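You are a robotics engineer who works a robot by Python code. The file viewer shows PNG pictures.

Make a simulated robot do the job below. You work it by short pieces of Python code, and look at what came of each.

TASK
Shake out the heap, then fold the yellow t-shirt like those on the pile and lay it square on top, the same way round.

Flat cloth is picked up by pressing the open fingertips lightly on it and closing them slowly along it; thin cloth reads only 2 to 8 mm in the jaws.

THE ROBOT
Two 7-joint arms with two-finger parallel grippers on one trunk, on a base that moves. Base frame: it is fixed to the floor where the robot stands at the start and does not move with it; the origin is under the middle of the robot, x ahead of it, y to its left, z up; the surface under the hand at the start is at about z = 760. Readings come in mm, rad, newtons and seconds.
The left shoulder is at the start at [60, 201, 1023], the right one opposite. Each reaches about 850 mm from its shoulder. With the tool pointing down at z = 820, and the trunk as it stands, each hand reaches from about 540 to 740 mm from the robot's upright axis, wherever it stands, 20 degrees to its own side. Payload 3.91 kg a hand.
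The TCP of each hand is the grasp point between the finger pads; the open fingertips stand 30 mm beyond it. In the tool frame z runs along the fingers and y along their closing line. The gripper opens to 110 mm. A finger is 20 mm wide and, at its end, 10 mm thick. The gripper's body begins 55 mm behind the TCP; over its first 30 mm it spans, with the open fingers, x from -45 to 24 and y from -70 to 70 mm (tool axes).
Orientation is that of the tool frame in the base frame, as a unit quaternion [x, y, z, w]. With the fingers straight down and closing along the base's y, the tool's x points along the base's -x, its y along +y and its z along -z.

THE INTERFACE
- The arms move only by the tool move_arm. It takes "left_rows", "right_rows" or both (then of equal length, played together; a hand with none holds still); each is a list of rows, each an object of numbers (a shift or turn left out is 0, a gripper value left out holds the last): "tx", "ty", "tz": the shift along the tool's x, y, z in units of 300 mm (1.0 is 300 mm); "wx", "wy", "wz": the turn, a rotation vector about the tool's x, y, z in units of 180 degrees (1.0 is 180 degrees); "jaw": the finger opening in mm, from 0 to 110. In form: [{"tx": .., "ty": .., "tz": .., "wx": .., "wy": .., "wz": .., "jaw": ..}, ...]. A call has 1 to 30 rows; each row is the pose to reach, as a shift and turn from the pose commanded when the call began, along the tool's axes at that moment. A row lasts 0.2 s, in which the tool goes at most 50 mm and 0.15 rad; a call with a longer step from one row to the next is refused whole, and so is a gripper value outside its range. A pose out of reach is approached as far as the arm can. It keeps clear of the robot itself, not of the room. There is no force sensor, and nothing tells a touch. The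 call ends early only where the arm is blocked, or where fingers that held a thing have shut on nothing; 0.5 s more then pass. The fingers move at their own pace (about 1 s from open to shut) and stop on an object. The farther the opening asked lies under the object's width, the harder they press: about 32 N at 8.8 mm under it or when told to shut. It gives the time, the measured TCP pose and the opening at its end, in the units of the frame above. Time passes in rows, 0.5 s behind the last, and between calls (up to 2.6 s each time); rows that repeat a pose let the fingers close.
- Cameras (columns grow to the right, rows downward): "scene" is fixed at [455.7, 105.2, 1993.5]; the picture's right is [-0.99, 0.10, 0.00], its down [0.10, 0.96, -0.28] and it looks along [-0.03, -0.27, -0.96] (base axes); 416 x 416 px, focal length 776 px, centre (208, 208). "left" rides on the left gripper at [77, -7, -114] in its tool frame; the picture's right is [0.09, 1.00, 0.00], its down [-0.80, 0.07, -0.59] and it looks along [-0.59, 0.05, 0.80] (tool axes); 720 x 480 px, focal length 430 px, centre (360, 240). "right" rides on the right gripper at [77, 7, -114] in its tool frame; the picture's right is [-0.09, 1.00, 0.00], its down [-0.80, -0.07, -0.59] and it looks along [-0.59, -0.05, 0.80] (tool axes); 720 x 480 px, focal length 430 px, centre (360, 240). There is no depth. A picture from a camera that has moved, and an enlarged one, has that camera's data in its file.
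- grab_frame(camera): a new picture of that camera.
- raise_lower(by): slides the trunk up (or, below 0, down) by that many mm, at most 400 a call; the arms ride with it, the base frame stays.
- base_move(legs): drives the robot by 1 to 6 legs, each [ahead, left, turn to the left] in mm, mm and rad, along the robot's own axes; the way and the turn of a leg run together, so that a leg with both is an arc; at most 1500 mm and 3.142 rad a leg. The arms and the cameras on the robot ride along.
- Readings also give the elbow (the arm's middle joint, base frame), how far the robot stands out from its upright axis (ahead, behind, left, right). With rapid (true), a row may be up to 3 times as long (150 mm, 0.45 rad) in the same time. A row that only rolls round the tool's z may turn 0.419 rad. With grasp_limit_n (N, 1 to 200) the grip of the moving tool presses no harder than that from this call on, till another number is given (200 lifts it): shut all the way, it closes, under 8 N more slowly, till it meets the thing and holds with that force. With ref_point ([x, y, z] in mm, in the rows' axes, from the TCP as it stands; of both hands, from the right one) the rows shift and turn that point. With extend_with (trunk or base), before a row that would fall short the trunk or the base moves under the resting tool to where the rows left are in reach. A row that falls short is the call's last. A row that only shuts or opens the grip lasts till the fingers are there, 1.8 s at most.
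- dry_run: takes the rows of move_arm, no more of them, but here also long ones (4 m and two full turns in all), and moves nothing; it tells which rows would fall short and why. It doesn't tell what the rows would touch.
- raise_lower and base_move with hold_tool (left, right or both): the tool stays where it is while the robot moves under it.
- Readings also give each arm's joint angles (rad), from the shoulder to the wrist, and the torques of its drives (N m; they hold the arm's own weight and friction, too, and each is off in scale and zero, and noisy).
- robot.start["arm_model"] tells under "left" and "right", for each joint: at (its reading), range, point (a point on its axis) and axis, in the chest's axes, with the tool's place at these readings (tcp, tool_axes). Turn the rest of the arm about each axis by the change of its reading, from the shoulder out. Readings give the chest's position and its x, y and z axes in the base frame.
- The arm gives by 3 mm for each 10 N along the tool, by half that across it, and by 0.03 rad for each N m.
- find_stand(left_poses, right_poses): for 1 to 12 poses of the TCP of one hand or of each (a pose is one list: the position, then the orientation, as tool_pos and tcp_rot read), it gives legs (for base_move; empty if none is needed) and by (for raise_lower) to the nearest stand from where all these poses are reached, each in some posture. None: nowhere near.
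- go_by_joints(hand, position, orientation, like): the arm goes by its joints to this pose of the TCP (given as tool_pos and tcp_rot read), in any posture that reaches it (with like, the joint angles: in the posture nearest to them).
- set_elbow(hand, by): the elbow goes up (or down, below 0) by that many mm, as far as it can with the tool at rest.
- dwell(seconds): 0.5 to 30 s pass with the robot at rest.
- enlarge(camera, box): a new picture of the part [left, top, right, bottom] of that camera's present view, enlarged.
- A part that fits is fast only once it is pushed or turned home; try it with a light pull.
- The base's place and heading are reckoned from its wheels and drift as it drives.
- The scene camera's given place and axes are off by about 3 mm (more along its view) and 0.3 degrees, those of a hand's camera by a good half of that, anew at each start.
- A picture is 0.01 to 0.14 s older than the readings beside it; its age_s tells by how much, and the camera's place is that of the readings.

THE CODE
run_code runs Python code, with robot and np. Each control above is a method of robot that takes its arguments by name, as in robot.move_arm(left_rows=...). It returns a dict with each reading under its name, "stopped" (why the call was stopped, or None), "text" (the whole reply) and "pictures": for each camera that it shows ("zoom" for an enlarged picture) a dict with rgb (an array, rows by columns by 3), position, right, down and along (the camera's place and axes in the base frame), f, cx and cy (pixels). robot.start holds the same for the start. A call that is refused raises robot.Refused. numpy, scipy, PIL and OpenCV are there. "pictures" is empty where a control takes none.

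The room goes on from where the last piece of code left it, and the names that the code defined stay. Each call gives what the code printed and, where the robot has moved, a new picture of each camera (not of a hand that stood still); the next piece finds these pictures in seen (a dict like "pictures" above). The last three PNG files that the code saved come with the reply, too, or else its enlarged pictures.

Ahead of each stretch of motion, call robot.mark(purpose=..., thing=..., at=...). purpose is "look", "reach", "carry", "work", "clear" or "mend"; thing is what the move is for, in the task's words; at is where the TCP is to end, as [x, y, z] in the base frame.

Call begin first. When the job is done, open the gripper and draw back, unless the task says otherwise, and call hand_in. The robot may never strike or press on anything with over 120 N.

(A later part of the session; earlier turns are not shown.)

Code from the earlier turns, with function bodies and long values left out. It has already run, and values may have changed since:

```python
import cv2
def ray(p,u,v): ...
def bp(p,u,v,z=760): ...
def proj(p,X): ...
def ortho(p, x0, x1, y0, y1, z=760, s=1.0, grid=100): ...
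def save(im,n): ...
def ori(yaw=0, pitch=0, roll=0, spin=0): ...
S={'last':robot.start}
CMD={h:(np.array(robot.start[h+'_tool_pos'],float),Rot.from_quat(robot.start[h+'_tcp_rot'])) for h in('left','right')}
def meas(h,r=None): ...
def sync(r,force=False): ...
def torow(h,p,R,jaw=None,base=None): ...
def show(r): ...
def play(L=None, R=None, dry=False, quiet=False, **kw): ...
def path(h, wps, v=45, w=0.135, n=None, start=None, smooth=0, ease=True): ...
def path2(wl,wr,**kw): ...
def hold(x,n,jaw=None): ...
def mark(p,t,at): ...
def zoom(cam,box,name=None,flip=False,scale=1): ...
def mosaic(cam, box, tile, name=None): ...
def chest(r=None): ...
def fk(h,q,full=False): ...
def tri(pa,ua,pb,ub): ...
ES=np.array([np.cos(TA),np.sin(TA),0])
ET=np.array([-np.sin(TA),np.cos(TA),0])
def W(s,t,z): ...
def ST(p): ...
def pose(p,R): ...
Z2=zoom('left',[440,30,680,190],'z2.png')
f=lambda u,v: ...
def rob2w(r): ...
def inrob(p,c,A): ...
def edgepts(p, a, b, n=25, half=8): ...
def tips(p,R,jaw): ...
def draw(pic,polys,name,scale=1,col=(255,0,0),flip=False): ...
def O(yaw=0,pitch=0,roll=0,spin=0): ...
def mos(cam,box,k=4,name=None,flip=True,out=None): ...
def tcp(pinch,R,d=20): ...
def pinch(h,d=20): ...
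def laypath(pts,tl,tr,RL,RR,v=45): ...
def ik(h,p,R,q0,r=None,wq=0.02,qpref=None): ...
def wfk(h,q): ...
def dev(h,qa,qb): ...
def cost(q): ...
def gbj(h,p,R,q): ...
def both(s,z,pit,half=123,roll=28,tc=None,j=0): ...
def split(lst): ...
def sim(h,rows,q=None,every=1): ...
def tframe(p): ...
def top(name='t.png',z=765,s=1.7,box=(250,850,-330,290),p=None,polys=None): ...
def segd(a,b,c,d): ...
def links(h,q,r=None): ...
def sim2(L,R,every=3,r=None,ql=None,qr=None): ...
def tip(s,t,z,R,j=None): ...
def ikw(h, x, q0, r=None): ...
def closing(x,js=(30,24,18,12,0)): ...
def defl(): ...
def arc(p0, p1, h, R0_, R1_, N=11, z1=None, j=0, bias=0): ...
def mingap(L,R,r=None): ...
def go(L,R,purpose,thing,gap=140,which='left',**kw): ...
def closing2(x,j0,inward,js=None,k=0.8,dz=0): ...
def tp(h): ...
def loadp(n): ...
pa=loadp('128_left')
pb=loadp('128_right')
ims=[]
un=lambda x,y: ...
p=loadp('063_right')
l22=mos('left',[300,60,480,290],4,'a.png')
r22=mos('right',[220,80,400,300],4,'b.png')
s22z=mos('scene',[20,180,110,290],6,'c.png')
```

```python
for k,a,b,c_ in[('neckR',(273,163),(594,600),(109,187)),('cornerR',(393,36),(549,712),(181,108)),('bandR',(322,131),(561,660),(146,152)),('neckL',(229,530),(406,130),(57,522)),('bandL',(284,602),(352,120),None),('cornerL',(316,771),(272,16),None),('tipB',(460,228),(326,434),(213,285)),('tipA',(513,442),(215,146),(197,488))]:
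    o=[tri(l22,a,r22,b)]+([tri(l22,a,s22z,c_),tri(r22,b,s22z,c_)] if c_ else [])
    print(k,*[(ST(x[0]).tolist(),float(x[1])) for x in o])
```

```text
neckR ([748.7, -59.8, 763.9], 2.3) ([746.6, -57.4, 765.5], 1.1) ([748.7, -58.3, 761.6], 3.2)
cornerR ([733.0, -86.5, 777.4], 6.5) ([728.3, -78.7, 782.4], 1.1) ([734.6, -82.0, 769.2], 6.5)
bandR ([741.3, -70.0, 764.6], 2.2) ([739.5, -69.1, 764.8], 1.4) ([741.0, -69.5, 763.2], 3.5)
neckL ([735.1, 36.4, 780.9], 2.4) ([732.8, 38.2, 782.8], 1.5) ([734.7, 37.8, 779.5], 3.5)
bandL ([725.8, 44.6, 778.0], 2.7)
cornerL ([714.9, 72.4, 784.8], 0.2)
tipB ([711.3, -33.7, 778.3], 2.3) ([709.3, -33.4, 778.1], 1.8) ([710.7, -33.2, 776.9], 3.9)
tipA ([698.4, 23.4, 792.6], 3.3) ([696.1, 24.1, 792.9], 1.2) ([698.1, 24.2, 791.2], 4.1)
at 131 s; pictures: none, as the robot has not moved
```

```python
def OL(p,roll=10,yaw=3.5): return O(yaw,p,-roll,-90)
def OR(p,roll=10,yaw=3.5): return O(yaw,p,roll,90)
def fake(ds,dt=0,dz=0,base=None):
    b=base or S['last']; return {'chest position':np.array(b['chest position'])+W(ds,dt,dz),'chest axes':b['chest axes']}
def simseq(seq,ql=None,qr=None,verbose=True):
    ql=np.array(S['last']['left_joint angles'] if ql is None else ql); qr=np.array(S['last']['right_joint angles'] if qr is None else qr)
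    prev=None
    for a,b,r_ in seq:
        if prev is not None and prev[2] is r_:
            A=path('left',[a],start=prev[0][:2],v=25,w=.07,ease=False); B=path('right',[b],start=prev[1][:2],n=len(A),ease=False)
        else: A=[a];B=[b]
        for x,y in zip(A,B):
            ol=ik('left',x[0],x[1],ql,r_); orr=ik('right',y[0],y[1],qr,r_); ql=ol[0];qr=orr[0]
        g_=min(segd(*x,*y) for y in links('right',qr,r_) for x in links('left',ql,r_))
        if verbose: print(ST(a[0]),ql,ol[1],ol[2],'|',qr,orr[1],orr[2],int(g_),ol[3].round(),orr[3].round())
        prev=(a,b,r_)
    return ql,qr
r0=fake(0); 
for back in(280,350):
    r1=fake(-back); r2=fake(45,150)
    print('back',back)
    e=simseq([(tip(712,57,765,OL(-8)),tip(731,-73,764,OR(-8)),r0),(tip(680,56,830,OL(25)),tip(694,-74,830,OR(25)),r0),
      (tip(680-back,56,830,OL(25)),tip(694-back,-74,830,OR(25)),r1),(tip(350,37,815,OL(50)),tip(350,-95,815,OR(50)),r1),(tip(331,35,783,OL(70)),tip(331,-96,783,OR(70)),r1),
      (tip(331,35,760,OL(78)),tip(331,-96,760,OR(78)),r1),(tip(450,35,1080,OL(80)),tip(450,-96,1080,OR(80)),r1),
      (tip(450+back+45,185,1080,OL(80)),tip(450+back+45,54,1080,OR(80)),r2),(tip(1010,190,1040,OL(85)),tip(1010,60,1040,OR(85)),r2),(tip(885,200,840,OL(68)),tip(885,70,840,OR(68)),r2)])
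```

```text
back 280
[715.8  62.5 794.3] [-0.15  1.37 -0.12  0.61 -0.03  1.31 -1.35] 0.0 0.0 | [-0.08  1.57  0.49  0.25 -0.65  1.54 -1.37] 0.1 0.0 166 [ 456.  161. 1103.] [ 467. -193. 1034.]
[667.2  60.4 856.8] [-0.4   0.89 -0.29  1.56 -0.15  0.32 -1.24] 0.0 0.0 | [ 0.01  0.93  0.33  1.48 -0.97  0.54 -0.8 ] 0.0 0.0 165 [ 369.  161. 1259.] [ 402. -290. 1212.]
[387.2  60.4 856.8] [-0.4   0.89 -0.29  1.56 -0.15  0.32 -1.24] 0.0 0.0 | [ 0.01  0.93  0.33  1.48 -0.97  0.54 -0.8 ] 0.0 0.0 165 [  89.  161. 1259.] [ 122. -290. 1212.]
[327.1  40.8 834. ] [-0.79  1.05 -0.62  2.01  0.06 -0.53 -1.19] 0.0 0.0 | [ 0.29  0.94  0.52  2.05 -2.67  0.74  0.61] 0.0 0.0 164 [  56.   48. 1253.] [ 114. -360. 1182.]
[303.   38.5 793.1] [-0.82  1.41 -0.59  2.07  0.35 -1.17 -1.18] 0.0 0.0 | [ 1.17  2.05  1.36  2.11 -2.85  0.96 -0.85] 16.4 11.6 189 [  76.  -27. 1159.] [ -31. -425.  783.]
[301.8  38.4 766.1] [-0.79  1.58 -0.56  1.99  0.47 -1.37 -1.18] 0.0 0.0 | [ 1.29  2.05  1.27  2.04 -2.85  0.64 -0.96] 24.9 17.0 202 [  86.  -44. 1101.] [ -67. -438.  778.]
[ 420.6   38.4 1085.1] [-1.02  0.8  -0.91  1.81  0.16 -0.51 -1.4 ] 0.0 0.0 | [ 0.63  1.19  1.48  1.84 -2.63  0.98 -0.25] 0.0 0.0 169 [ -24.   69. 1314.] [ 105. -436. 1078.]
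[ 745.6  188.4 1085.1] [-1.02  0.8  -0.91  1.81  0.16 -0.51 -1.4 ] 0.0 0.0 | [ 0.63  1.19  1.48  1.84 -2.63  0.98 -0.25] 0.0 0.0 169 [ 301.  219. 1314.] [ 430. -286. 1078.]
[ 980.3  193.4 1042.6] [-0.41  1.35 -0.74  0.64  0.1  -0.17 -1.28] 0.0 0.0 | [ 0.18  1.45  1.25  0.68 -2.59  0.28 -0.52] 0.0 0.0 165 [ 476.  236. 1138.] [ 506. -138. 1042.]
[857.3 203.5 851.1] [-0.5   1.31 -0.63  1.31  0.05 -0.48 -1.25] 0.0 0.0 | [ 0.52  1.62  1.24  1.31 -2.82  0.66 -0.32] 0.0 0.0 169 [ 460.  217. 1159.] [ 470. -219.  949.]
back 350
[715.8  62.5 794.3] [-0.15  1.37 -0.12  0.61 -0.03  1.31 -1.35] 0.0 0.0 | [-0.08  1.57  0.49  0.25 -0.65  1.54 -1.37] 0.1 0.0 166 [ 456.  161. 1103.] [ 467. -193. 1034.]
[667.2  60.4 856.8] [-0.4   0.89 -0.29  1.56 -0.15  0.32 -1.24] 0.0 0.0 | [ 0.01  0.93  0.33  1.48 -0.97  0.54 -0.8 ] 0.0 0.0 165 [ 369.  161. 1259.] [ 402. -290. 1212.]
[317.2  60.4 856.8] [-0.4   0.89 -0.29  1.56 -0.15  0.32 -1.24] 0.0 0.0 | [ 0.01  0.93  0.33  1.48 -0.97  0.54 -0.8 ] 0.0 0.0 165 [  19.  161. 1259.] [  52. -290. 1212.]
[327.1  40.8 834. ] [-0.67  1.09 -0.59  1.76 -0.02 -0.38 -1.17] 0.0 0.0 | [ 0.24  0.99  0.48  1.79 -2.56  0.56  0.48] 0.0 0.0 162 [  14.   64. 1234.] [  56. -345. 1173.]
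[303.   38.5 793.1] [-0.73  1.39 -0.64  1.86  0.26 -1.   -1.21] 0.0 0.0 | [ 1.01  2.05  1.46  1.88 -2.85  0.87 -0.86] 11.3 9.0 183 [  27.   -4. 1155.] [ -59. -405.  790.]
[301.8  38.4 766.1] [-0.7   1.56 -0.62  1.79  0.37 -1.2  -1.23] 0.0 0.0 | [ 1.1   2.05  1.38  1.82 -2.85  0.61 -0.93] 19.3 14.5 196 [  38.  -19. 1102.] [ -83. -417.  786.]
[ 420.6   38.4 1085.1] [-0.85  0.91 -0.84  1.53  0.09 -0.4  -1.32] 0.0 0.0 | [ 0.54  1.3   1.5   1.57 -2.61  0.86 -0.44] 0.0 0.0 165 [ -44.   66. 1286.] [  61. -407. 1050.]
[ 815.6  188.4 1085.1] [-0.85  0.91 -0.84  1.53  0.09 -0.4  -1.32] 0.0 0.0 | [ 0.54  1.3   1.5   1.57 -2.61  0.86 -0.44] 0.0 0.0 165 [ 351.  216. 1286.] [ 456. -257. 1050.]
[ 980.3  193.4 1042.6] [-0.41  1.35 -0.74  0.64  0.09 -0.17 -1.27] 0.0 0.0 | [ 0.19  1.48  1.36  0.68 -2.59  0.3  -0.64] 0.0 0.0 166 [ 476.  236. 1138.] [ 506. -137. 1030.]
[857.3 203.5 851.1] [-0.51  1.31 -0.64  1.31  0.04 -0.48 -1.23] 0.0 0.0 | [ 0.54  1.69  1.34  1.31 -2.82  0.69 -0.44] 0.0 0.0 167 [ 460.  216. 1158.] [ 464. -216.  926.]
at 131 s; pictures: none, as the robot has not moved
```

```python
gl=tip(713,57,765,OL(-8,14),38); gr=tip(731,-73,764.5,OR(-7,14),40)
L,R=path2([tip(713,59,800,OL(-8,14),38),gl],[tip(731,-76,800,OR(-7,14),40),gr],v=22,smooth=15)
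U=W(np.cos(np.radians(3.5)),np.sin(np.radians(3.5)),0)
L+=closing2(gl,38,-U,js=[32,26,20,14,8,0],dz=-0.5); R+=closing2(gr,40,-U,js=[34,27,21,14,8,0],dz=-0.5)
r=go(L,R,'reach','the yellow t-shirt, shoulder corners',gap=150)
```

```text
gaps [220, 212, 193, 191, 183, 180, 176, 176, 179, 181, 183, 179, 184] end [-0.12  1.3  -0.09  0.76  0.    1.22 -1.38] [ 0.02  1.43  0.52  0.56 -0.62  1.38 -1.3 ]
every row is in reach
t 133.9 stopped None
  left [692.0, -141.0, 795.6] [0.771, 0.621, -0.137, 0.021] open 3.5 q [-0.124, 1.293, -0.082, 0.761, -0.007, 1.218, -1.381] elb [481.0, 42.0, 1124.0]
  right [667.4, -284.0, 793.3] [-0.608, 0.782, 0.123, 0.06] open 2.5 q [0.014, 1.426, 0.501, 0.569, -0.602, 1.368, -1.3] elb [375.0, -363.0, 1068.0]
  base [56.4, -37.3, -0.283] chest [61.3, -39.2, 1023.3]
left off [0.7 0.2 2.3] tipz 766.8
right off [0.7 0.7 0.4] tipz 764.4
at 134 s; pictures: scene, right, left
```

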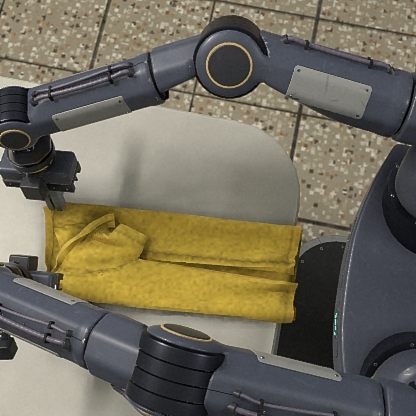

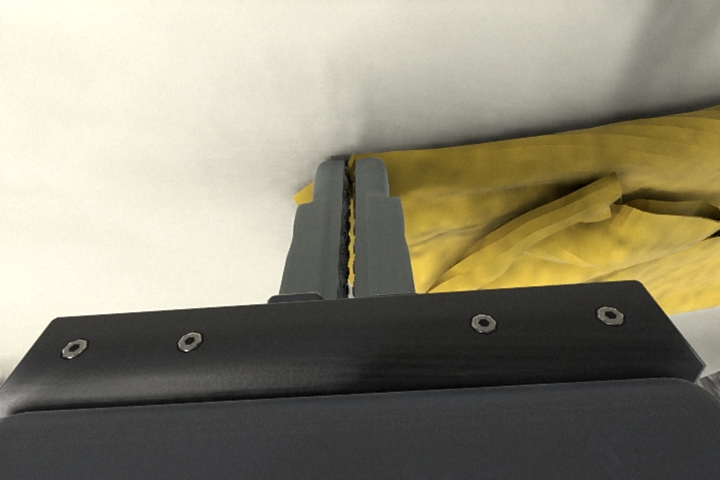

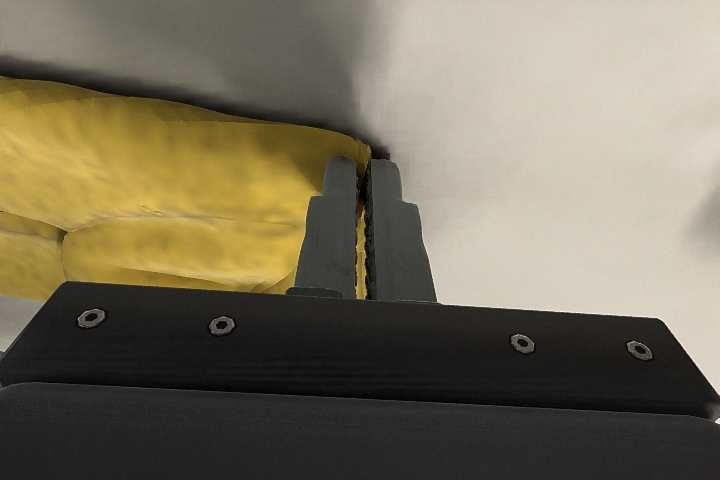

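```python
pL=tp('left'); pR=tp('right'); print(pL,pR)
def fp(du,h,pit,roll=14,j=0,hl=0):
    return (tip(*(pL+ST(U)*0+np.array([du*.998,du*.061,0]))[:2],765+h,OL(pit,roll),j),tip(*(pR+np.array([du*.998,du*.061,0]))[:2],765+h,OR(pit,roll),j))
wl,wr=split([fp(-6,30,-3),fp(-40,80,12)])
L,R=path2(wl,wr,v=24,w=.09,smooth=15)
r=go(L,R,'work','fold the yellow t-shirt in half',gap=150)
```

```text
[699.   56.1 764.5] [716.2 -73.9 764. ]
gaps [178, 179, 185, 179, 184, 179] end [-0.27  0.86 -0.13  1.44 -0.08  0.65 -1.33] [ 0.1   0.96  0.48  1.33 -0.71  0.85 -1.06]
every row is in reach
t 136.1 stopped None
  left [642.6, -129.0, 874.2] [0.782, 0.603, -0.032, 0.155] open 3.2 q [-0.278, 0.852, -0.15, 1.443, -0.054, 0.661, -1.353] elb [411.0, 80.0, 1256.0]
  right [618.6, -273.3, 873.7] [-0.624, 0.765, -0.005, 0.159] open 2.5 q [0.119, 0.97, 0.525, 1.332, -0.745, 0.864, -1.042] elb [298.0, -419.0, 1191.0]
  base [56.4, -37.4, -0.283] chest [61.3, -39.3, 1022.7]
left off [0.  0.6 0.7] tipz 845.7
right off [0.3 0.  0.2] tipz 845.2
at 136 s; pictures: scene, right, left
```

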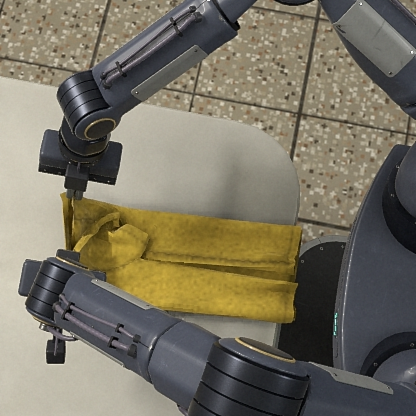

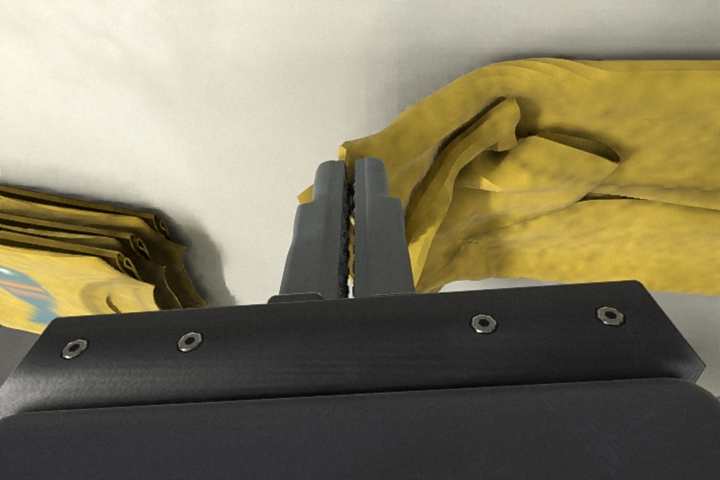

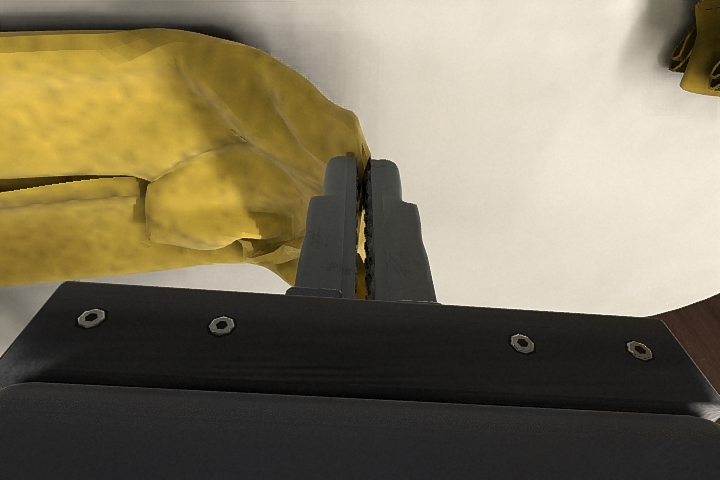

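```python
r23=mos('right',[270,110,450,230],4,'a.png')
s23=mos('scene',[30,175,134,279],6,'b.png')
l23=mos('left',[270,100,450,220],4,'c.png')
```

```text
at 136 s; pictures: a.png, b.png, c.png
```

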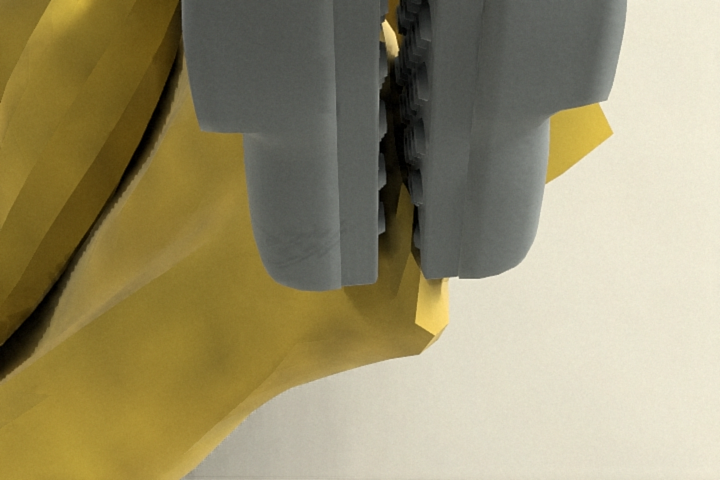

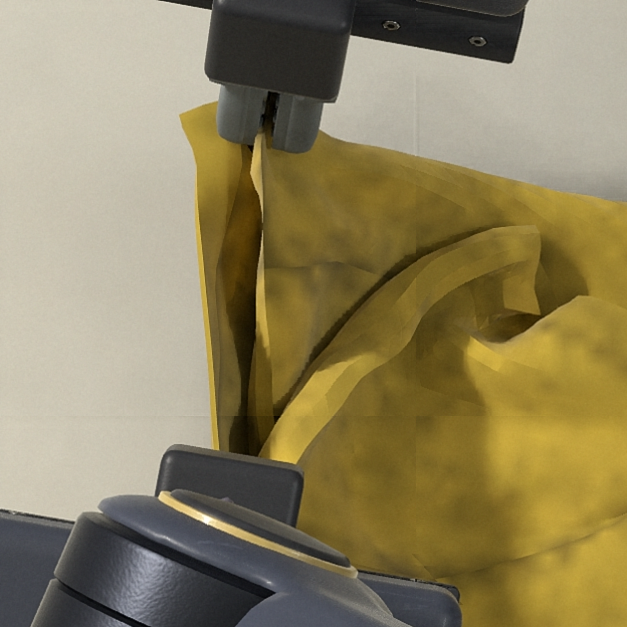

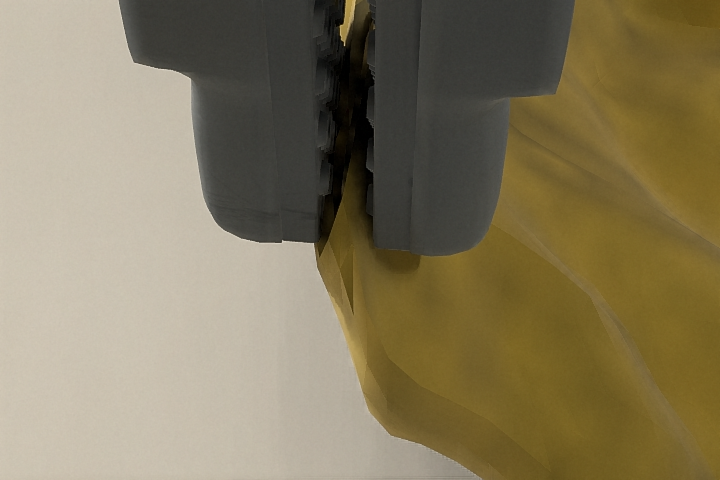

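```python
mark('work','fold the yellow t-shirt in half',CMD['left'][0]+W(-290,-16,0))
r=robot.base_move(legs=[[-290,-14,0]]); sync(r,True); show(r)
print(tp('left'),tp('right')); s24=top()
```

```text
t 138.5 stopped None
  left [357.1, -62.7, 874.1] [0.781, 0.604, -0.031, 0.156] open 3.2 q [-0.278, 0.852, -0.15, 1.443, -0.054, 0.66, -1.351] elb [125.0, 146.0, 1256.0]
  right [333.7, -206.3, 873.8] [-0.625, 0.764, -0.005, 0.159] open 2.5 q [0.117, 0.97, 0.524, 1.332, -0.745, 0.866, -1.042] elb [14.0, -353.0, 1191.0]
  base [-224.5, 26.1, -0.279] chest [-224.3, 26.5, 1022.7]
[366.5  35.7 845.6] [384.4 -94.1 845.3]
at 139 s; pictures: scene, right, left, t.png
```

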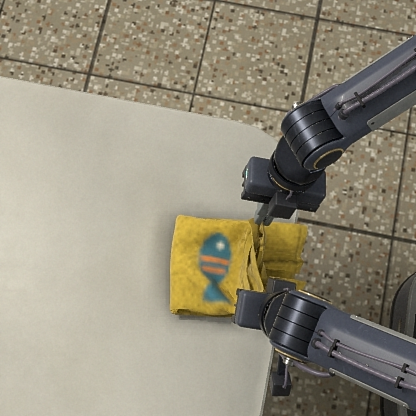

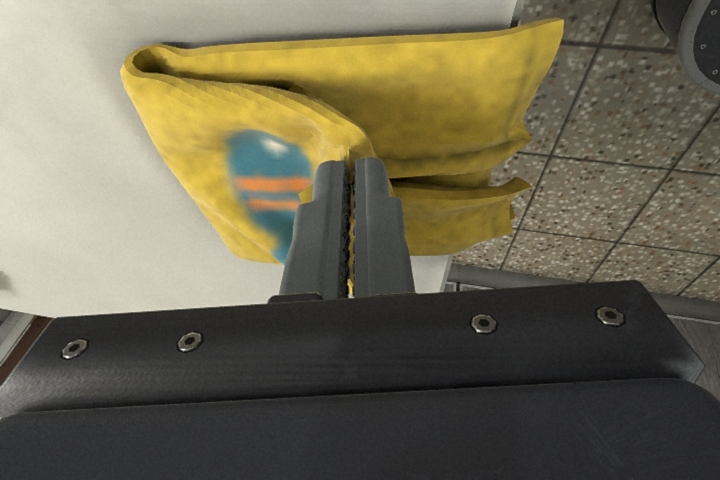

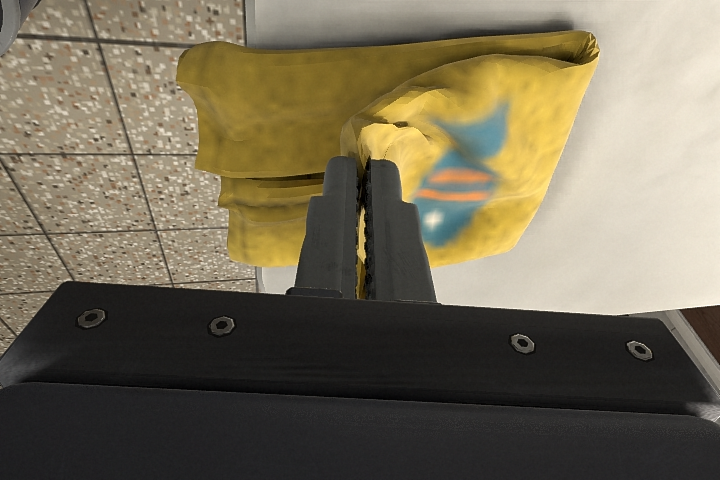

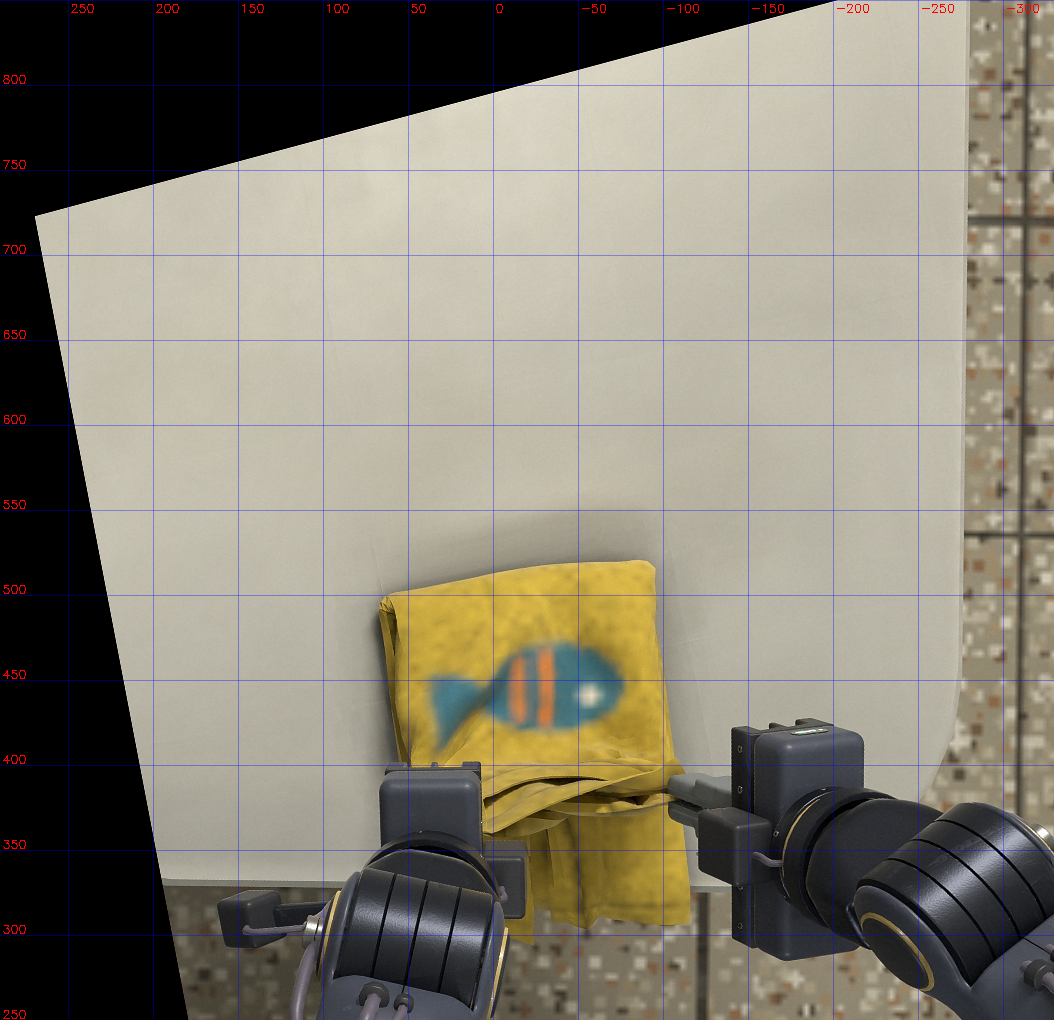

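```python
P24=dict(seen)
l24=mos('left',[160,20,620,290],2,'a.png')
r24=mos('right',[110,0,580,290],2,'b.png')
top('c.png',z=763,s=3,box=(270,560,-150,100),p=P24['right'])
```

```text
at 139 s; pictures: a.png, b.png, c.png
```

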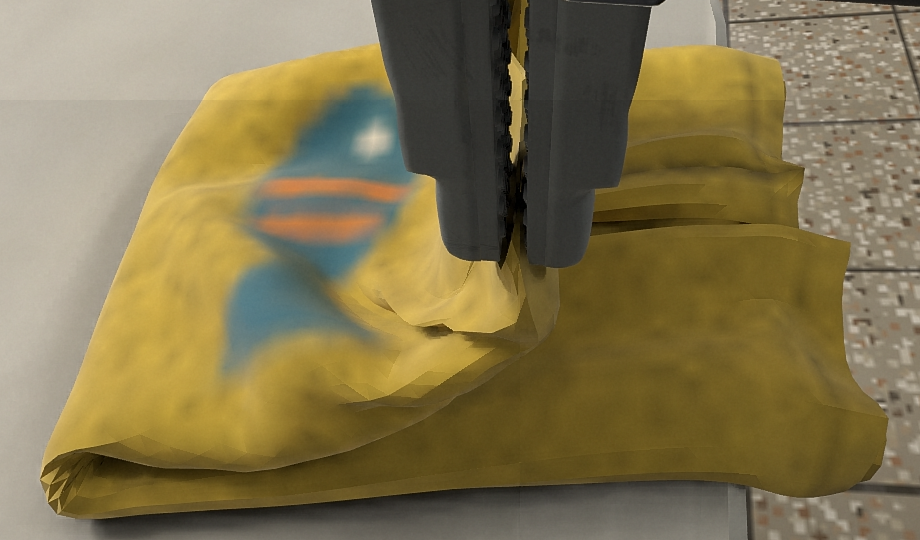

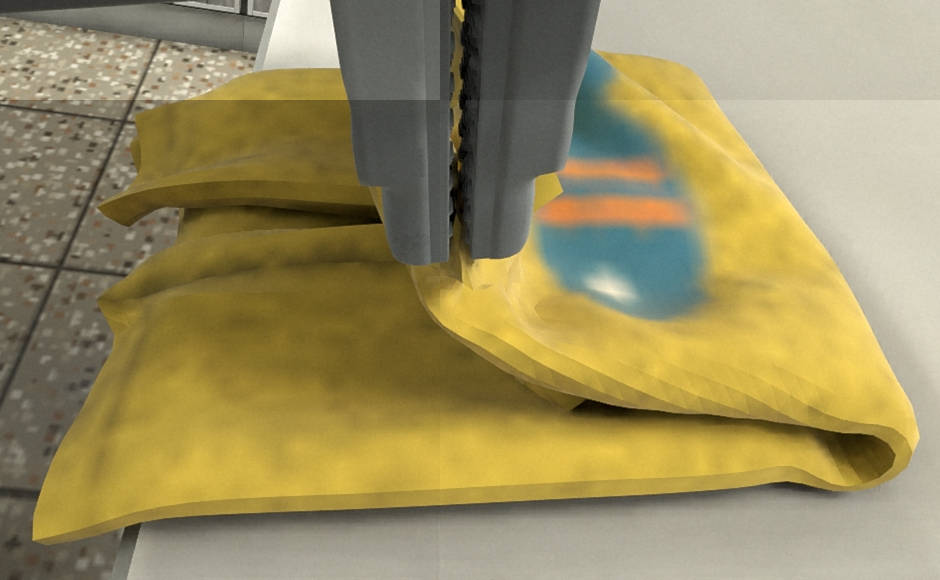

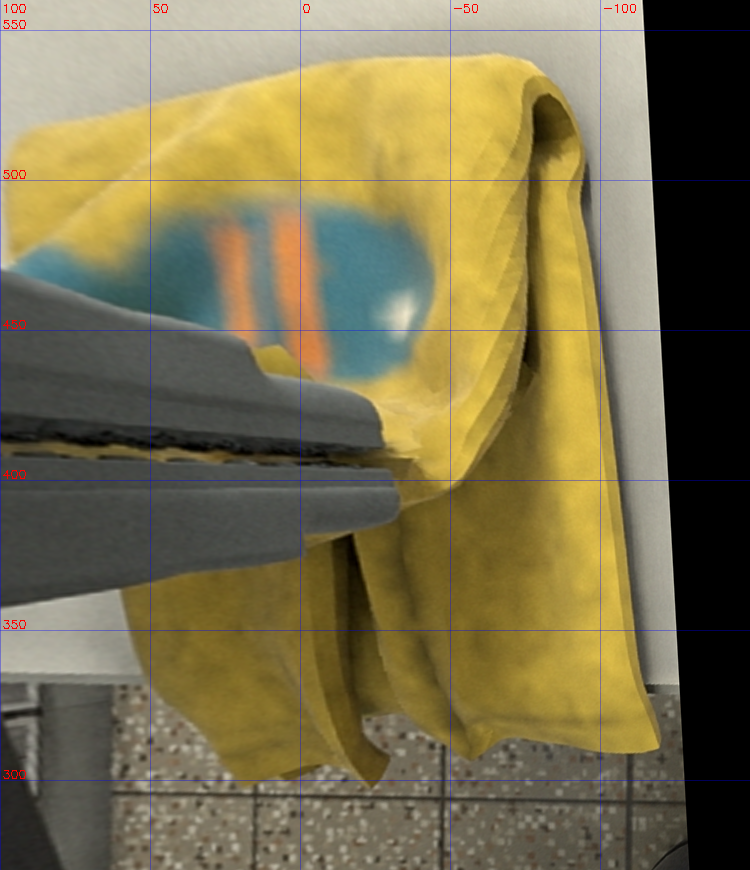

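```python
for k,a,b in[('Lcorner top',(886,420),(137,112)),('Lcorner low',(878,478),(135,166)),('flapA',(850,242),(100,208)),('flapB',(803,168),(98,298)),('Rcorner',(784,75),(35,540)),('foldL',(42,478),(700,72)),('foldR',(215,82),(917,435)),('eye',(372,142),(612,288))]:
    X,e=tri(l24,a,r24,b); print(k,ST(X),e)
print('edge',ST(bp(l24,737,500,761)),ST(bp(l24,722,30,761)),ST(bp(r24,135,560,761)),ST(bp(r24,272,30,761)))
r0=fake(0)
cur=(CMD['left']+(0,),CMD['right']+(0,),r0)
for rl,rr in((14,14),(16,22),(18,28),(20,34)):
    print('roll',rl,rr)
    simseq([cur,(tip(340,35,825,OL(35,rl)),tip(350,-96,825,OR(35,rr)),r0),(tip(320,34,780,OL(62,rl)),tip(324,-98,780,OR(62,rr)),r0),(tip(300,30,745,OL(85,22)),tip(300,-95,745,OR(85,22)),r0)])
```

```text
Lcorner top [295.4  22.9 761. ] 3.2
Lcorner low [294.6  23.5 734.5] 1.5
flapA [297.3 -27.6 767.1] 3.9
flapB [306.1 -58.8 766.4] 2.4
Rcorner [ 307.7 -117.2  757.4] 4.1
foldL [498.8  58.8 783.6] 5.5
foldR [516.1 -92.6 788.4] 0.1
eye [442.2 -55.7 787.8] 2.0
edge [329.5  44.2 761. ] [ 327.1 -144.2  761. ] [ 332.2 -121.6  761. ] [335.   81.8 761. ]
roll 14 14
[360.1  42.6 874.1] [-0.28  0.86 -0.15  1.44 -0.06  0.66 -1.35] 0.0 0.0 | [ 0.12  0.97  0.52  1.33 -0.74  0.87 -1.05] 0.0 0.0 180 [  80.  175. 1254.] [ 116. -333. 1190.]
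[322.9  41.2 848.8] [-0.47  0.81 -0.35  1.89 -0.1  -0.11 -1.31] 0.0 0.0 | [-0.42  0.82 -0.33  1.84 -0.94 -0.1  -0.59] 0.0 0.0 181 [  54.  141. 1278.] [  64. -221. 1274.]
[293.9  39.7 793.7] [-0.53  1.18 -0.42  2.1   0.08 -1.08 -1.38] 0.0 0.0 | [-0.72  1.31 -0.71  2.09 -0.1  -1.11 -1.03] 0.0 0.0 129 [ 105.   63. 1198.] [  81.  -63. 1178.]
[271.7  39.5 747.4] [-0.4   1.59 -0.44  1.97  0.02 -1.77 -1.42] 0.0 0.0 | [-0.55  1.7  -0.65  1.96  0.07 -1.79 -1.17] 0.0 0.0 102 [ 148.   42. 1062.] [ 122.  -57. 1042.]
roll 16 22
[360.1  42.6 874.1] [-0.28  0.86 -0.15  1.44 -0.06  0.66 -1.35] 0.0 0.0 | [ 0.12  0.97  0.52  1.33 -0.74  0.87 -1.05] 0.0 0.0 180 [  80.  175. 1254.] [ 116. -333. 1190.]
[323.   42.2 848.6] [-0.39  0.8  -0.27  1.9  -0.11 -0.11 -1.35] 0.0 0.0 | [-0.04  0.79  0.06  1.83 -0.93 -0.05 -0.83] 0.0 0.0 196 [  59.  161. 1276.] [  79. -308. 1250.]
[294.1  40.7 793.5] [-0.43  1.14 -0.35  2.1   0.01 -1.09 -1.45] 0.0 0.0 | [-0.3   1.11 -0.37  2.07 -0.36 -1.08 -1.37] 0.0 0.0 195 [ 115.   94. 1198.] [ 127. -203. 1194.]
[271.7  39.5 747.4] [-0.32  1.56 -0.38  1.97 -0.04 -1.77 -1.5 ] 0.0 0.0 | [-0.19  1.51 -0.35  1.96 -0.28 -1.74 -1.61] 0.0 0.0 203 [ 156.   68. 1064.] [ 168. -183. 1065.]
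roll 18 28
[360.1  42.6 874.1] [-0.28  0.86 -0.15  1.44 -0.06  0.66 -1.35] 0.0 0.0 | [ 0.12  0.97  0.52  1.33 -0.74  0.87 -1.05] 0.0 0.0 180 [  80.  175. 1254.] [ 116. -333. 1190.]
[323.1  43.3 848.4] [-0.3   0.78 -0.19  1.9  -0.12 -0.12 -1.4 ] 0.0 0.0 | [ 0.26  0.84  0.39  1.81 -0.94  0.04 -1.01] 0.0 0.0 210 [  62.  181. 1272.] [  83. -375. 1212.]
[294.3  41.7 793.4] [-0.33  1.12 -0.28  2.1  -0.05 -1.09 -1.52] 0.0 0.0 | [ 0.03  1.05 -0.09  2.03 -0.56 -0.96 -1.56] 0.0 0.0 212 [ 122.  124. 1196.] [ 132. -303. 1178.]
[271.7  39.5 747.4] [-0.24  1.52 -0.31  1.97 -0.12 -1.76 -1.6 ] 0.0 0.0 | [ 0.08  1.44 -0.1   1.96 -0.49 -1.63 -1.89] 0.0 0.0 199 [ 164.   97. 1064.] [ 172. -277. 1054.]
roll 20 34
[360.1  42.6 874.1] [-0.28  0.86 -0.15  1.44 -0.06  0.66 -1.35] 0.0 0.0 | [ 0.12  0.97  0.52  1.33 -0.74  0.87 -1.05] 0.0 0.0 180 [  80.  175. 1254.] [ 116. -333. 1190.]
[323.2  44.3 848.1] [-0.22  0.77 -0.11  1.9  -0.13 -0.12 -1.44] 0.0 0.0 | [ 0.5   0.95  0.66  1.78 -0.88  0.15 -1.25] 0.0 0.0 219 [  65.  200. 1267.] [  80. -429. 1162.]
[294.5  42.7 793.2] [-0.23  1.09 -0.19  2.1  -0.11 -1.09 -1.58] 0.0 0.0 | [ 0.36  1.07  0.22  1.98 -0.75 -0.76 -1.69] 0.0 0.0 219 [ 128.  156. 1191.] [ 116. -391. 1141.]
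[271.7  39.5 747.4] [-0.15  1.5  -0.24  1.97 -0.19 -1.75 -1.7 ] 0.0 0.0 | [ 0.37  1.45  0.15  1.96 -0.67 -1.45 -2.15] 0.0 0.0 202 [ 168.  127. 1062.] [ 152. -364. 1019.]
at 139 s; pictures: none, as the robot has not moved
```

```python
L,R=path2([tip(338,35,826,OL(35,18),0),tip(319,35,781,OL(62,20),0)],[tip(348,-96,826,OR(35,26),0),tip(322,-98,781,OR(62,28),0)],v=20,w=.11,smooth=8)
L2=path('left',[tip(300,30,740,OL(85,25),60)],start=L[-1][:2],n=5); R2=path('right',[tip(300,-95,740,OR(85,28),60)],start=R[-1][:2],n=5)
d=play(L+L2,R+R2,dry=True)
if 'every row' in d['text']:
    r=go(L,R,'work','fold the yellow t-shirt in half',gap=150)
    s25=top()
```

```text
every row is in reach
gaps [183, 187, 193, 203, 206, 203, 210, 213, 217, 215] end [-0.27  1.1  -0.25  2.11 -0.12 -1.09 -1.53] [-0.02  1.05 -0.14  2.04 -0.56 -0.99 -1.51]
every row is in reach
t 141.2 stopped None
  left [293.8, -42.2, 794.4] [0.717, 0.456, 0.196, 0.49] open 3.2 q [-0.291, 1.101, -0.271, 2.112, -0.126, -1.096, -1.503] elb [156.0, 95.0, 1197.0]
  right [254.0, -194.3, 792.9] [0.613, -0.576, 0.264, -0.472] open 2.5 q [-0.147, 1.075, -0.278, 2.046, -0.543, -1.052, -1.407] elb [53.0, -279.0, 1188.9]
  base [-224.6, 26.1, -0.279] chest [-224.5, 26.6, 1023.0]
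left off [0.  0.3 0.2] tipz 781.1
right off [-0.4  0.4 -0.5] tipz 780.4
at 142 s; pictures: scene, right, left, t.png
```

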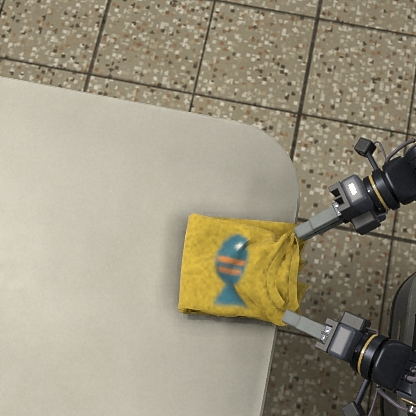

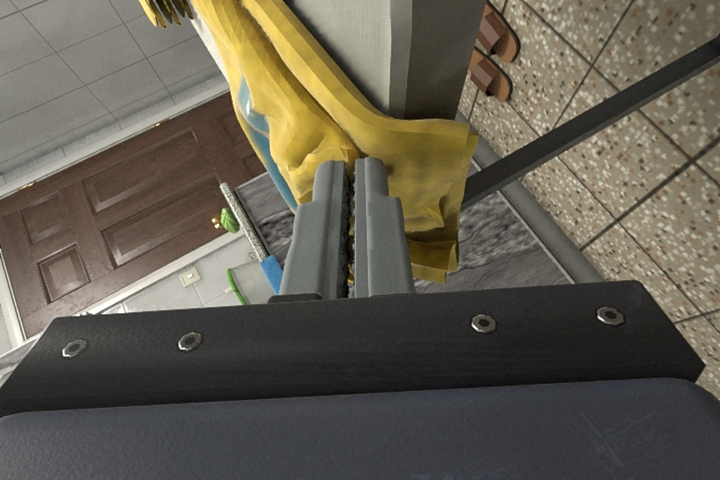

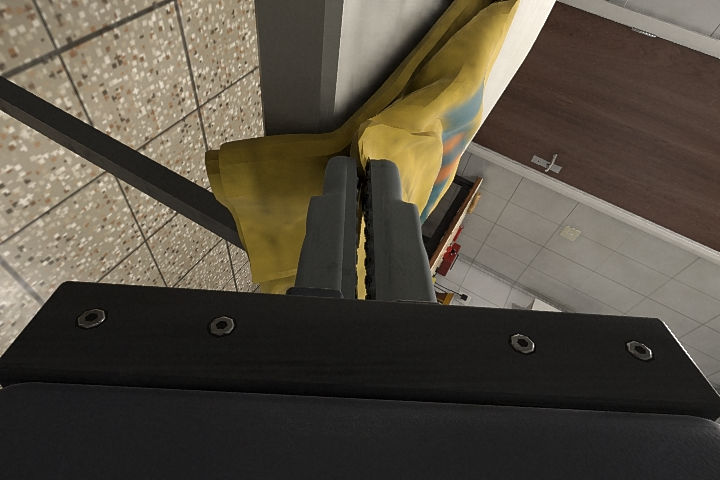

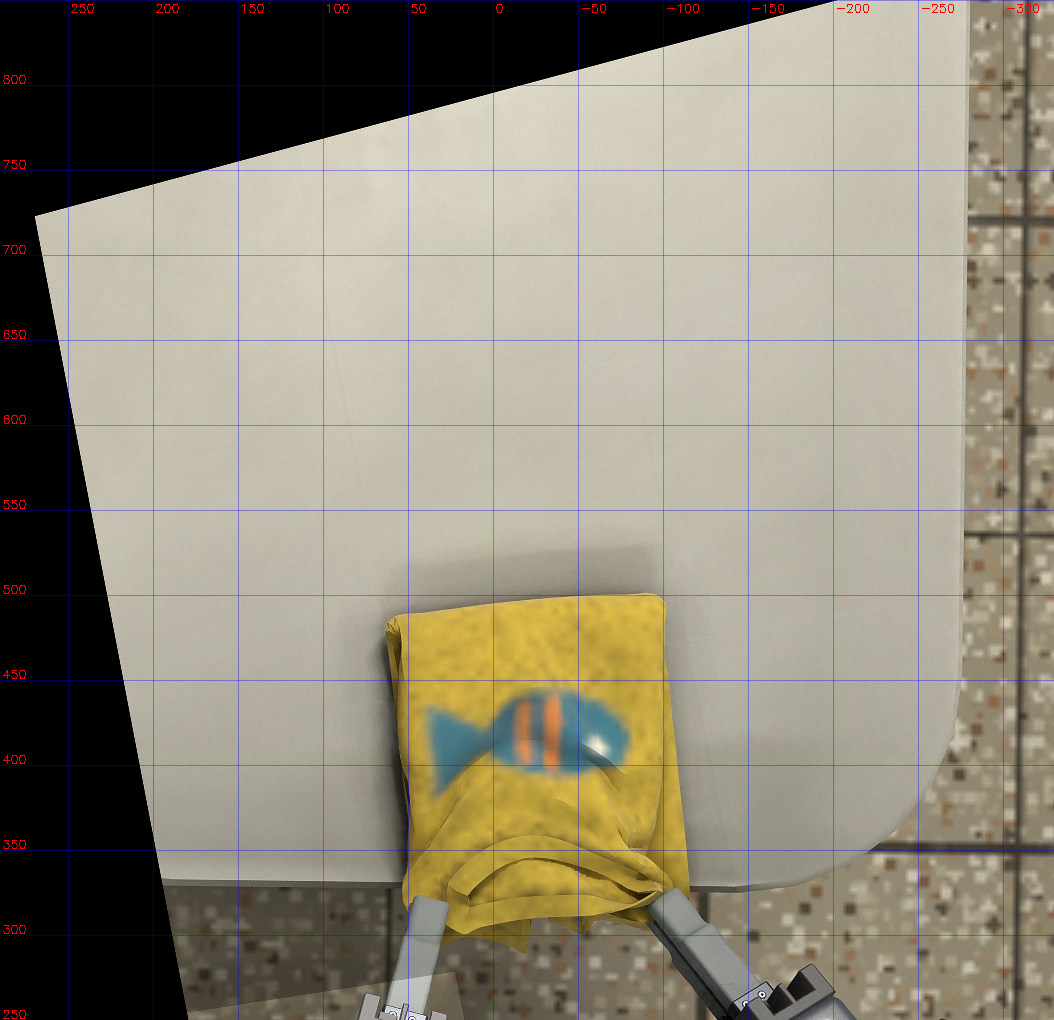

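```python
P25=dict(seen)
for k,uv,z in[('farL',(452,457),820),('farR',(120,467),820),('shR',(153,230),818),('neckR',(261,165),813),('neckL',(523,148),813),('shL',(604,198),817),('eye',(224,374),819.4),('farR bottom',(110,398),775),('nose',(180,398),820),('tail1',(461,331),820),('tail2',(418,406),820)]:
    print(k,ST(bp(Z2,*uv,z)))
l25=mos('left',[180,0,540,300],3,'a.png')
r25=mos('right',[180,0,540,300],3,'b.png')
top('c.png',box=(270,530,-150,100),s=3.6,z=780,p=mos('scene',[160,190,330,350],6,None))
```

```text
farL [1065.3  217.   820. ]
farR [1049.9   45.8  820. ]
shR [869.2  52.7 818. ]
neckR [844.3  93.6 813. ]
neckL [852.1 192.  813. ]
shL [881.2 229.4 817. ]
eye [974.1  92.2 819.4]
farR bottom [1048.1   43.9  775. ]
nose [990.1  72.8 820. ]
tail1 [956.5 194.3 820. ]
tail2 [1014.7  189.   820. ]
at 142 s; pictures: a.png, b.png, c.png
```

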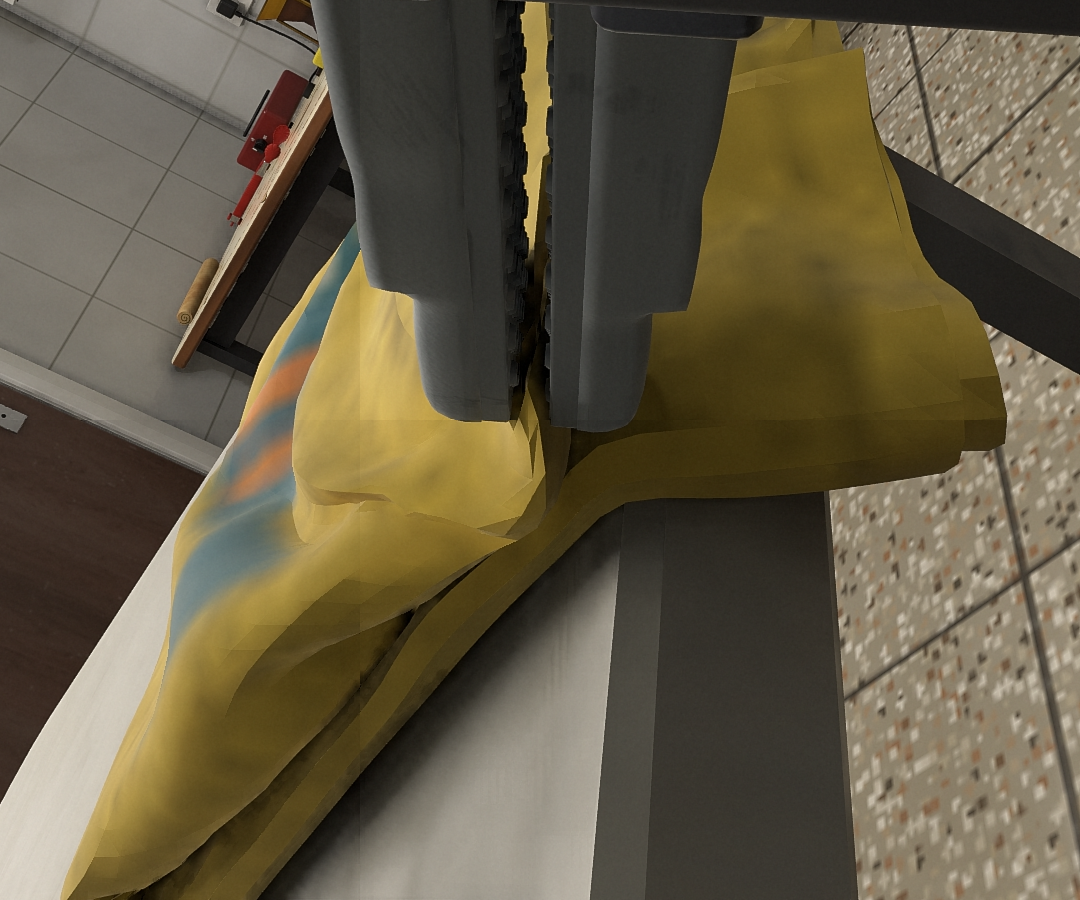

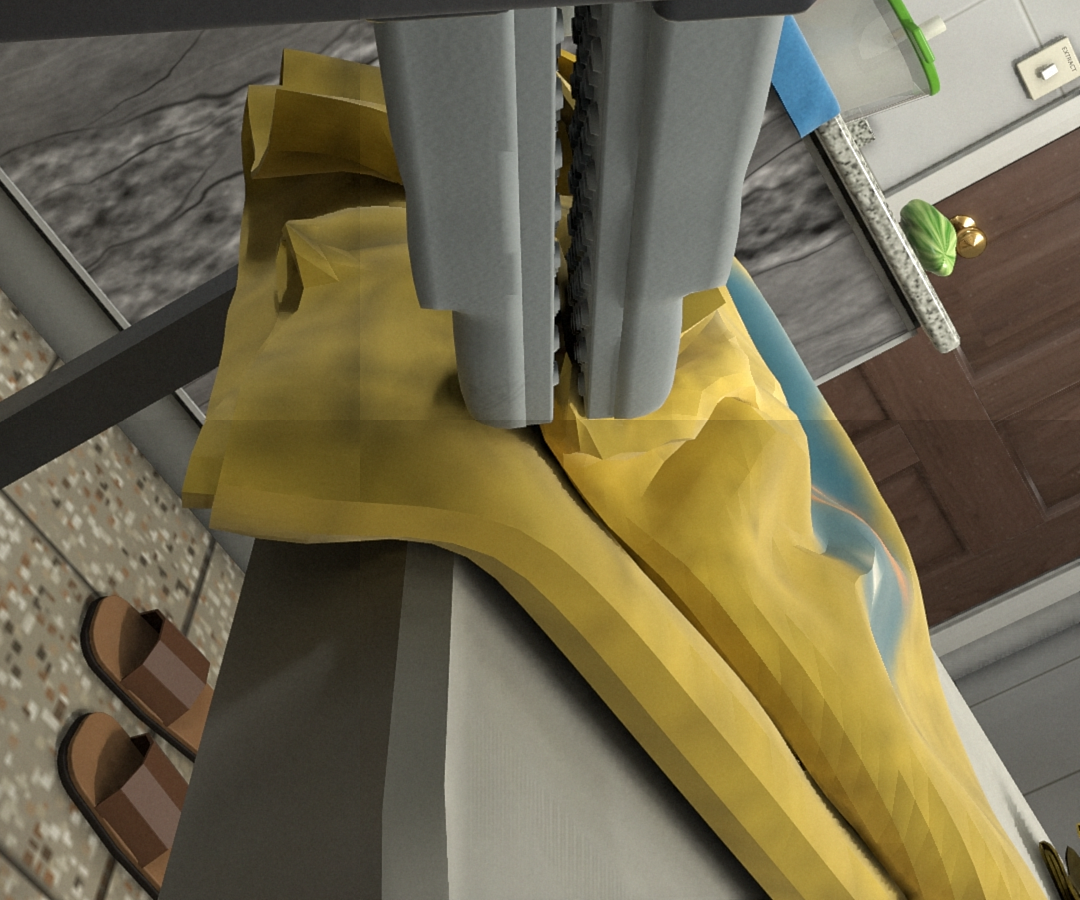

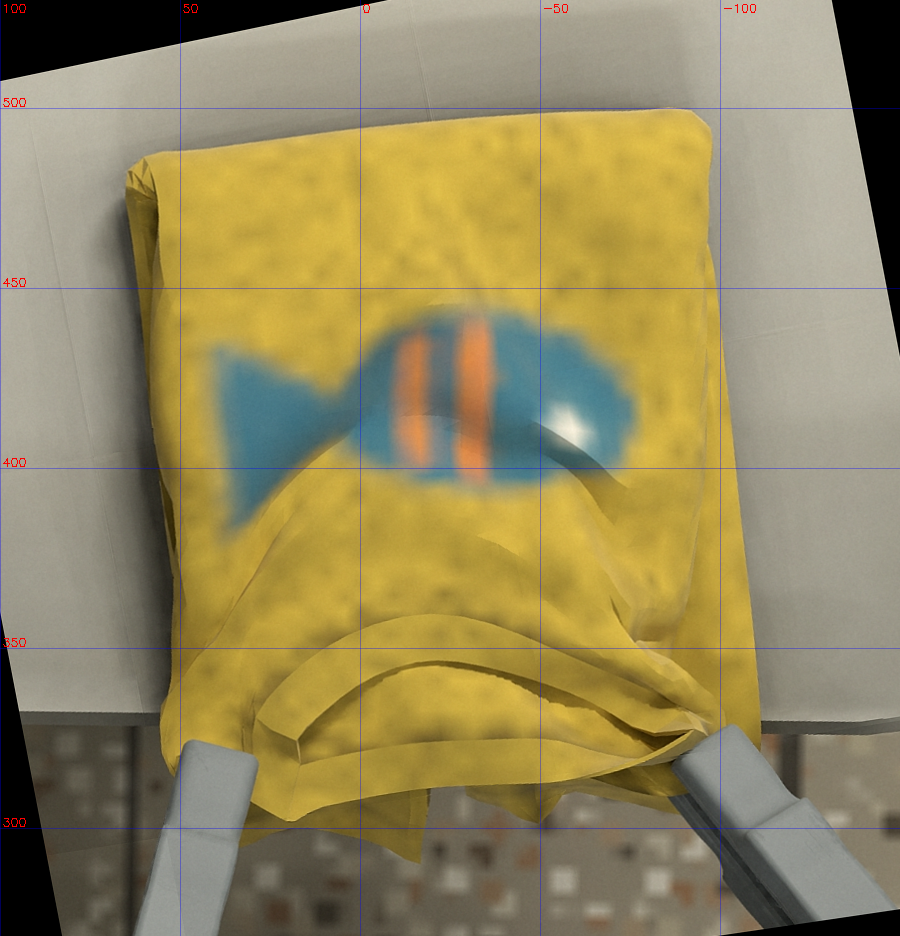

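```python
def att(p,uv,t):
    d=ray(p,*uv); o=np.array(p['position']); return ST(o+d*(t-o@ET)/(d@ET))
print('cams',ST(l25['position']),ST(r25['position']))
for k,uv in[('hem end body',(1005,443)),('hem end flap',(957,462)),('mid',(830,490)),('bend',(625,503)),('side',(400,750))]:
    print('L',k,[att(l25,uv,t).tolist() for t in(35,45,55)])
for k,uv in[('hem end body',(183,503)),('hem end flap',(211,527)),('mid',(380,541)),('bend',(480,565)),('side',(650,770))]:
    print('R',k,[att(r25,uv,t).tolist() for t in(-110,-116,-122)])
print('flapA',tri(l25,(863,50),r25,(250,88))[0].round(),ST(tri(l25,(863,50),r25,(250,88))[0]),tri(l25,(863,50),r25,(250,88))[1])
x=tri(l25,(965,295),r25,(285,50)); print(ST(x[0]),x[1])
def atS(p,uv,s):
    d=ray(p,*uv); o=np.array(p['position']); return ST(o+d*(s-o@ES)/(d@ES))
print('table edge L',ST(bp(l25,622,520,761)),ST(bp(l25,592,890,761)),[atS(l25,uv,327).tolist() for uv in((662,520),(645,890),(830,500),(857,890))])
print('table edge R',ST(bp(r25,453,570,761)),ST(bp(r25,447,890,761)),[atS(r25,uv,327).tolist() for uv in((405,560),(382,890),(252,545),(160,890))])
```

```text
cams [212.2 150.8 826.7] [ 245.3 -237.4  817.9]
L hem end body [[295.6, 35.0, 727.5], [288.4, 45.0, 736.1], [281.2, 55.0, 744.6]]
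L hem end flap [[301.7, 35.0, 729.8], [294.0, 45.0, 738.2], [286.3, 55.0, 746.6]]
L mid [[315.6, 35.0, 739.1], [306.7, 45.0, 746.6], [297.7, 55.0, 754.2]]
L bend [[334.4, 35.0, 759.1], [323.8, 45.0, 764.9], [313.3, 55.0, 770.8]]
L side [[412.2, 35.0, 755.7], [394.9, 45.0, 761.8], [377.6, 55.0, 768.0]]
R hem end body [[307.3, -110.0, 739.2], [304.4, -116.0, 742.9], [301.4, -122.0, 746.6]]
R hem end flap [[311.8, -110.0, 739.9], [308.7, -116.0, 743.5], [305.6, -122.0, 747.2]]
R mid [[324.3, -110.0, 755.5], [320.6, -116.0, 758.5], [316.9, -122.0, 761.4]]
R bend [[333.9, -110.0, 763.8], [329.7, -116.0, 766.3], [325.6, -122.0, 768.9]]
R side [[374.8, -110.0, 765.1], [368.7, -116.0, 767.5], [362.6, -122.0, 770.0]]
flapA [ 266. -108.  749.] [285.9 -27.5 749.2] 2.1
[289.3  23.  740.9] 6.1
table edge L [331.3  40.8 761. ] [331.3  87.9 761. ] [[327.0, 41.9, 757.5], [327.0, 88.1, 757.3], [327.0, 24.1, 729.6], [327.0, 79.1, 730.2]]
table edge R [ 332.2 -110.9  761. ] [ 332.4 -154.2  761. ] [[327.0, -112.0, 757.5], [327.0, -156.3, 757.7], [327.0, -91.4, 731.3], [327.0, -144.1, 730.4]]
at 142 s; pictures: none, as the robot has not moved
```

```python
aL=(CMD['left'][0]+[0,0,1],CMD['left'][1],14); aR=(CMD['right'][0]+[0,0,1],CMD['right'][1],14)
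bL=(aL[0]-aL[1].apply([0,0,45])+[0,0,-8],aL[1],14); bR=(aR[0]-aR[1].apply([0,0,45])+[0,0,-8],aR[1],14)
L=[aL,(aL[0]+[0,0,.02],aL[1],14)]+path('left',[bL,tip(262,54,768,OL(84,22),100)],start=aL[:2],v=22,smooth=10,n=7)
R=[aR,(aR[0]+[0,0,.02],aR[1],14)]+path('right',[bR,tip(266,-116,768,OR(84,26),100)],start=aR[:2],v=22,smooth=10,n=7)
print([x[2] for x in L])
r=go(L,R,'clear','the yellow t-shirt',gap=150)
top('c.png',box=(250,530,-150,100),s=3.4,z=780,p=mos('scene',[160,190,340,350],6,None))
```

```text
[14, 14, 14, 14, 100, 100, 100, 100, 100]
gaps [214, 214, 223, 240, 252, 252, 253, 249, 252] end [-0.18  1.47 -0.32  2.14 -0.2  -1.87 -1.64] [ 0.    1.38 -0.28  2.1  -0.56 -1.74 -1.78]
every row is in reach
t 144.3 stopped None
  left [241.9, -5.8, 770.9] [0.652, 0.352, 0.295, 0.604] open 99.5 q [-0.173, 1.463, -0.318, 2.147, -0.213, -1.874, -1.648] elb [193.0, 71.0, 1077.0]
  right [192.0, -194.1, 770.8] [0.568, -0.475, 0.407, -0.535] open 100.0 q [-0.005, 1.382, -0.281, 2.107, -0.552, -1.744, -1.777] elb [88.0, -295.0, 1083.0]
  base [-224.6, 26.1, -0.279] chest [-224.6, 26.6, 1022.7]
left off [-0.3  0.5  0. ] tipz 768.0
right off [-0.3  0.1  0. ] tipz 767.9
at 144 s; pictures: scene, right, left, c.png
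```

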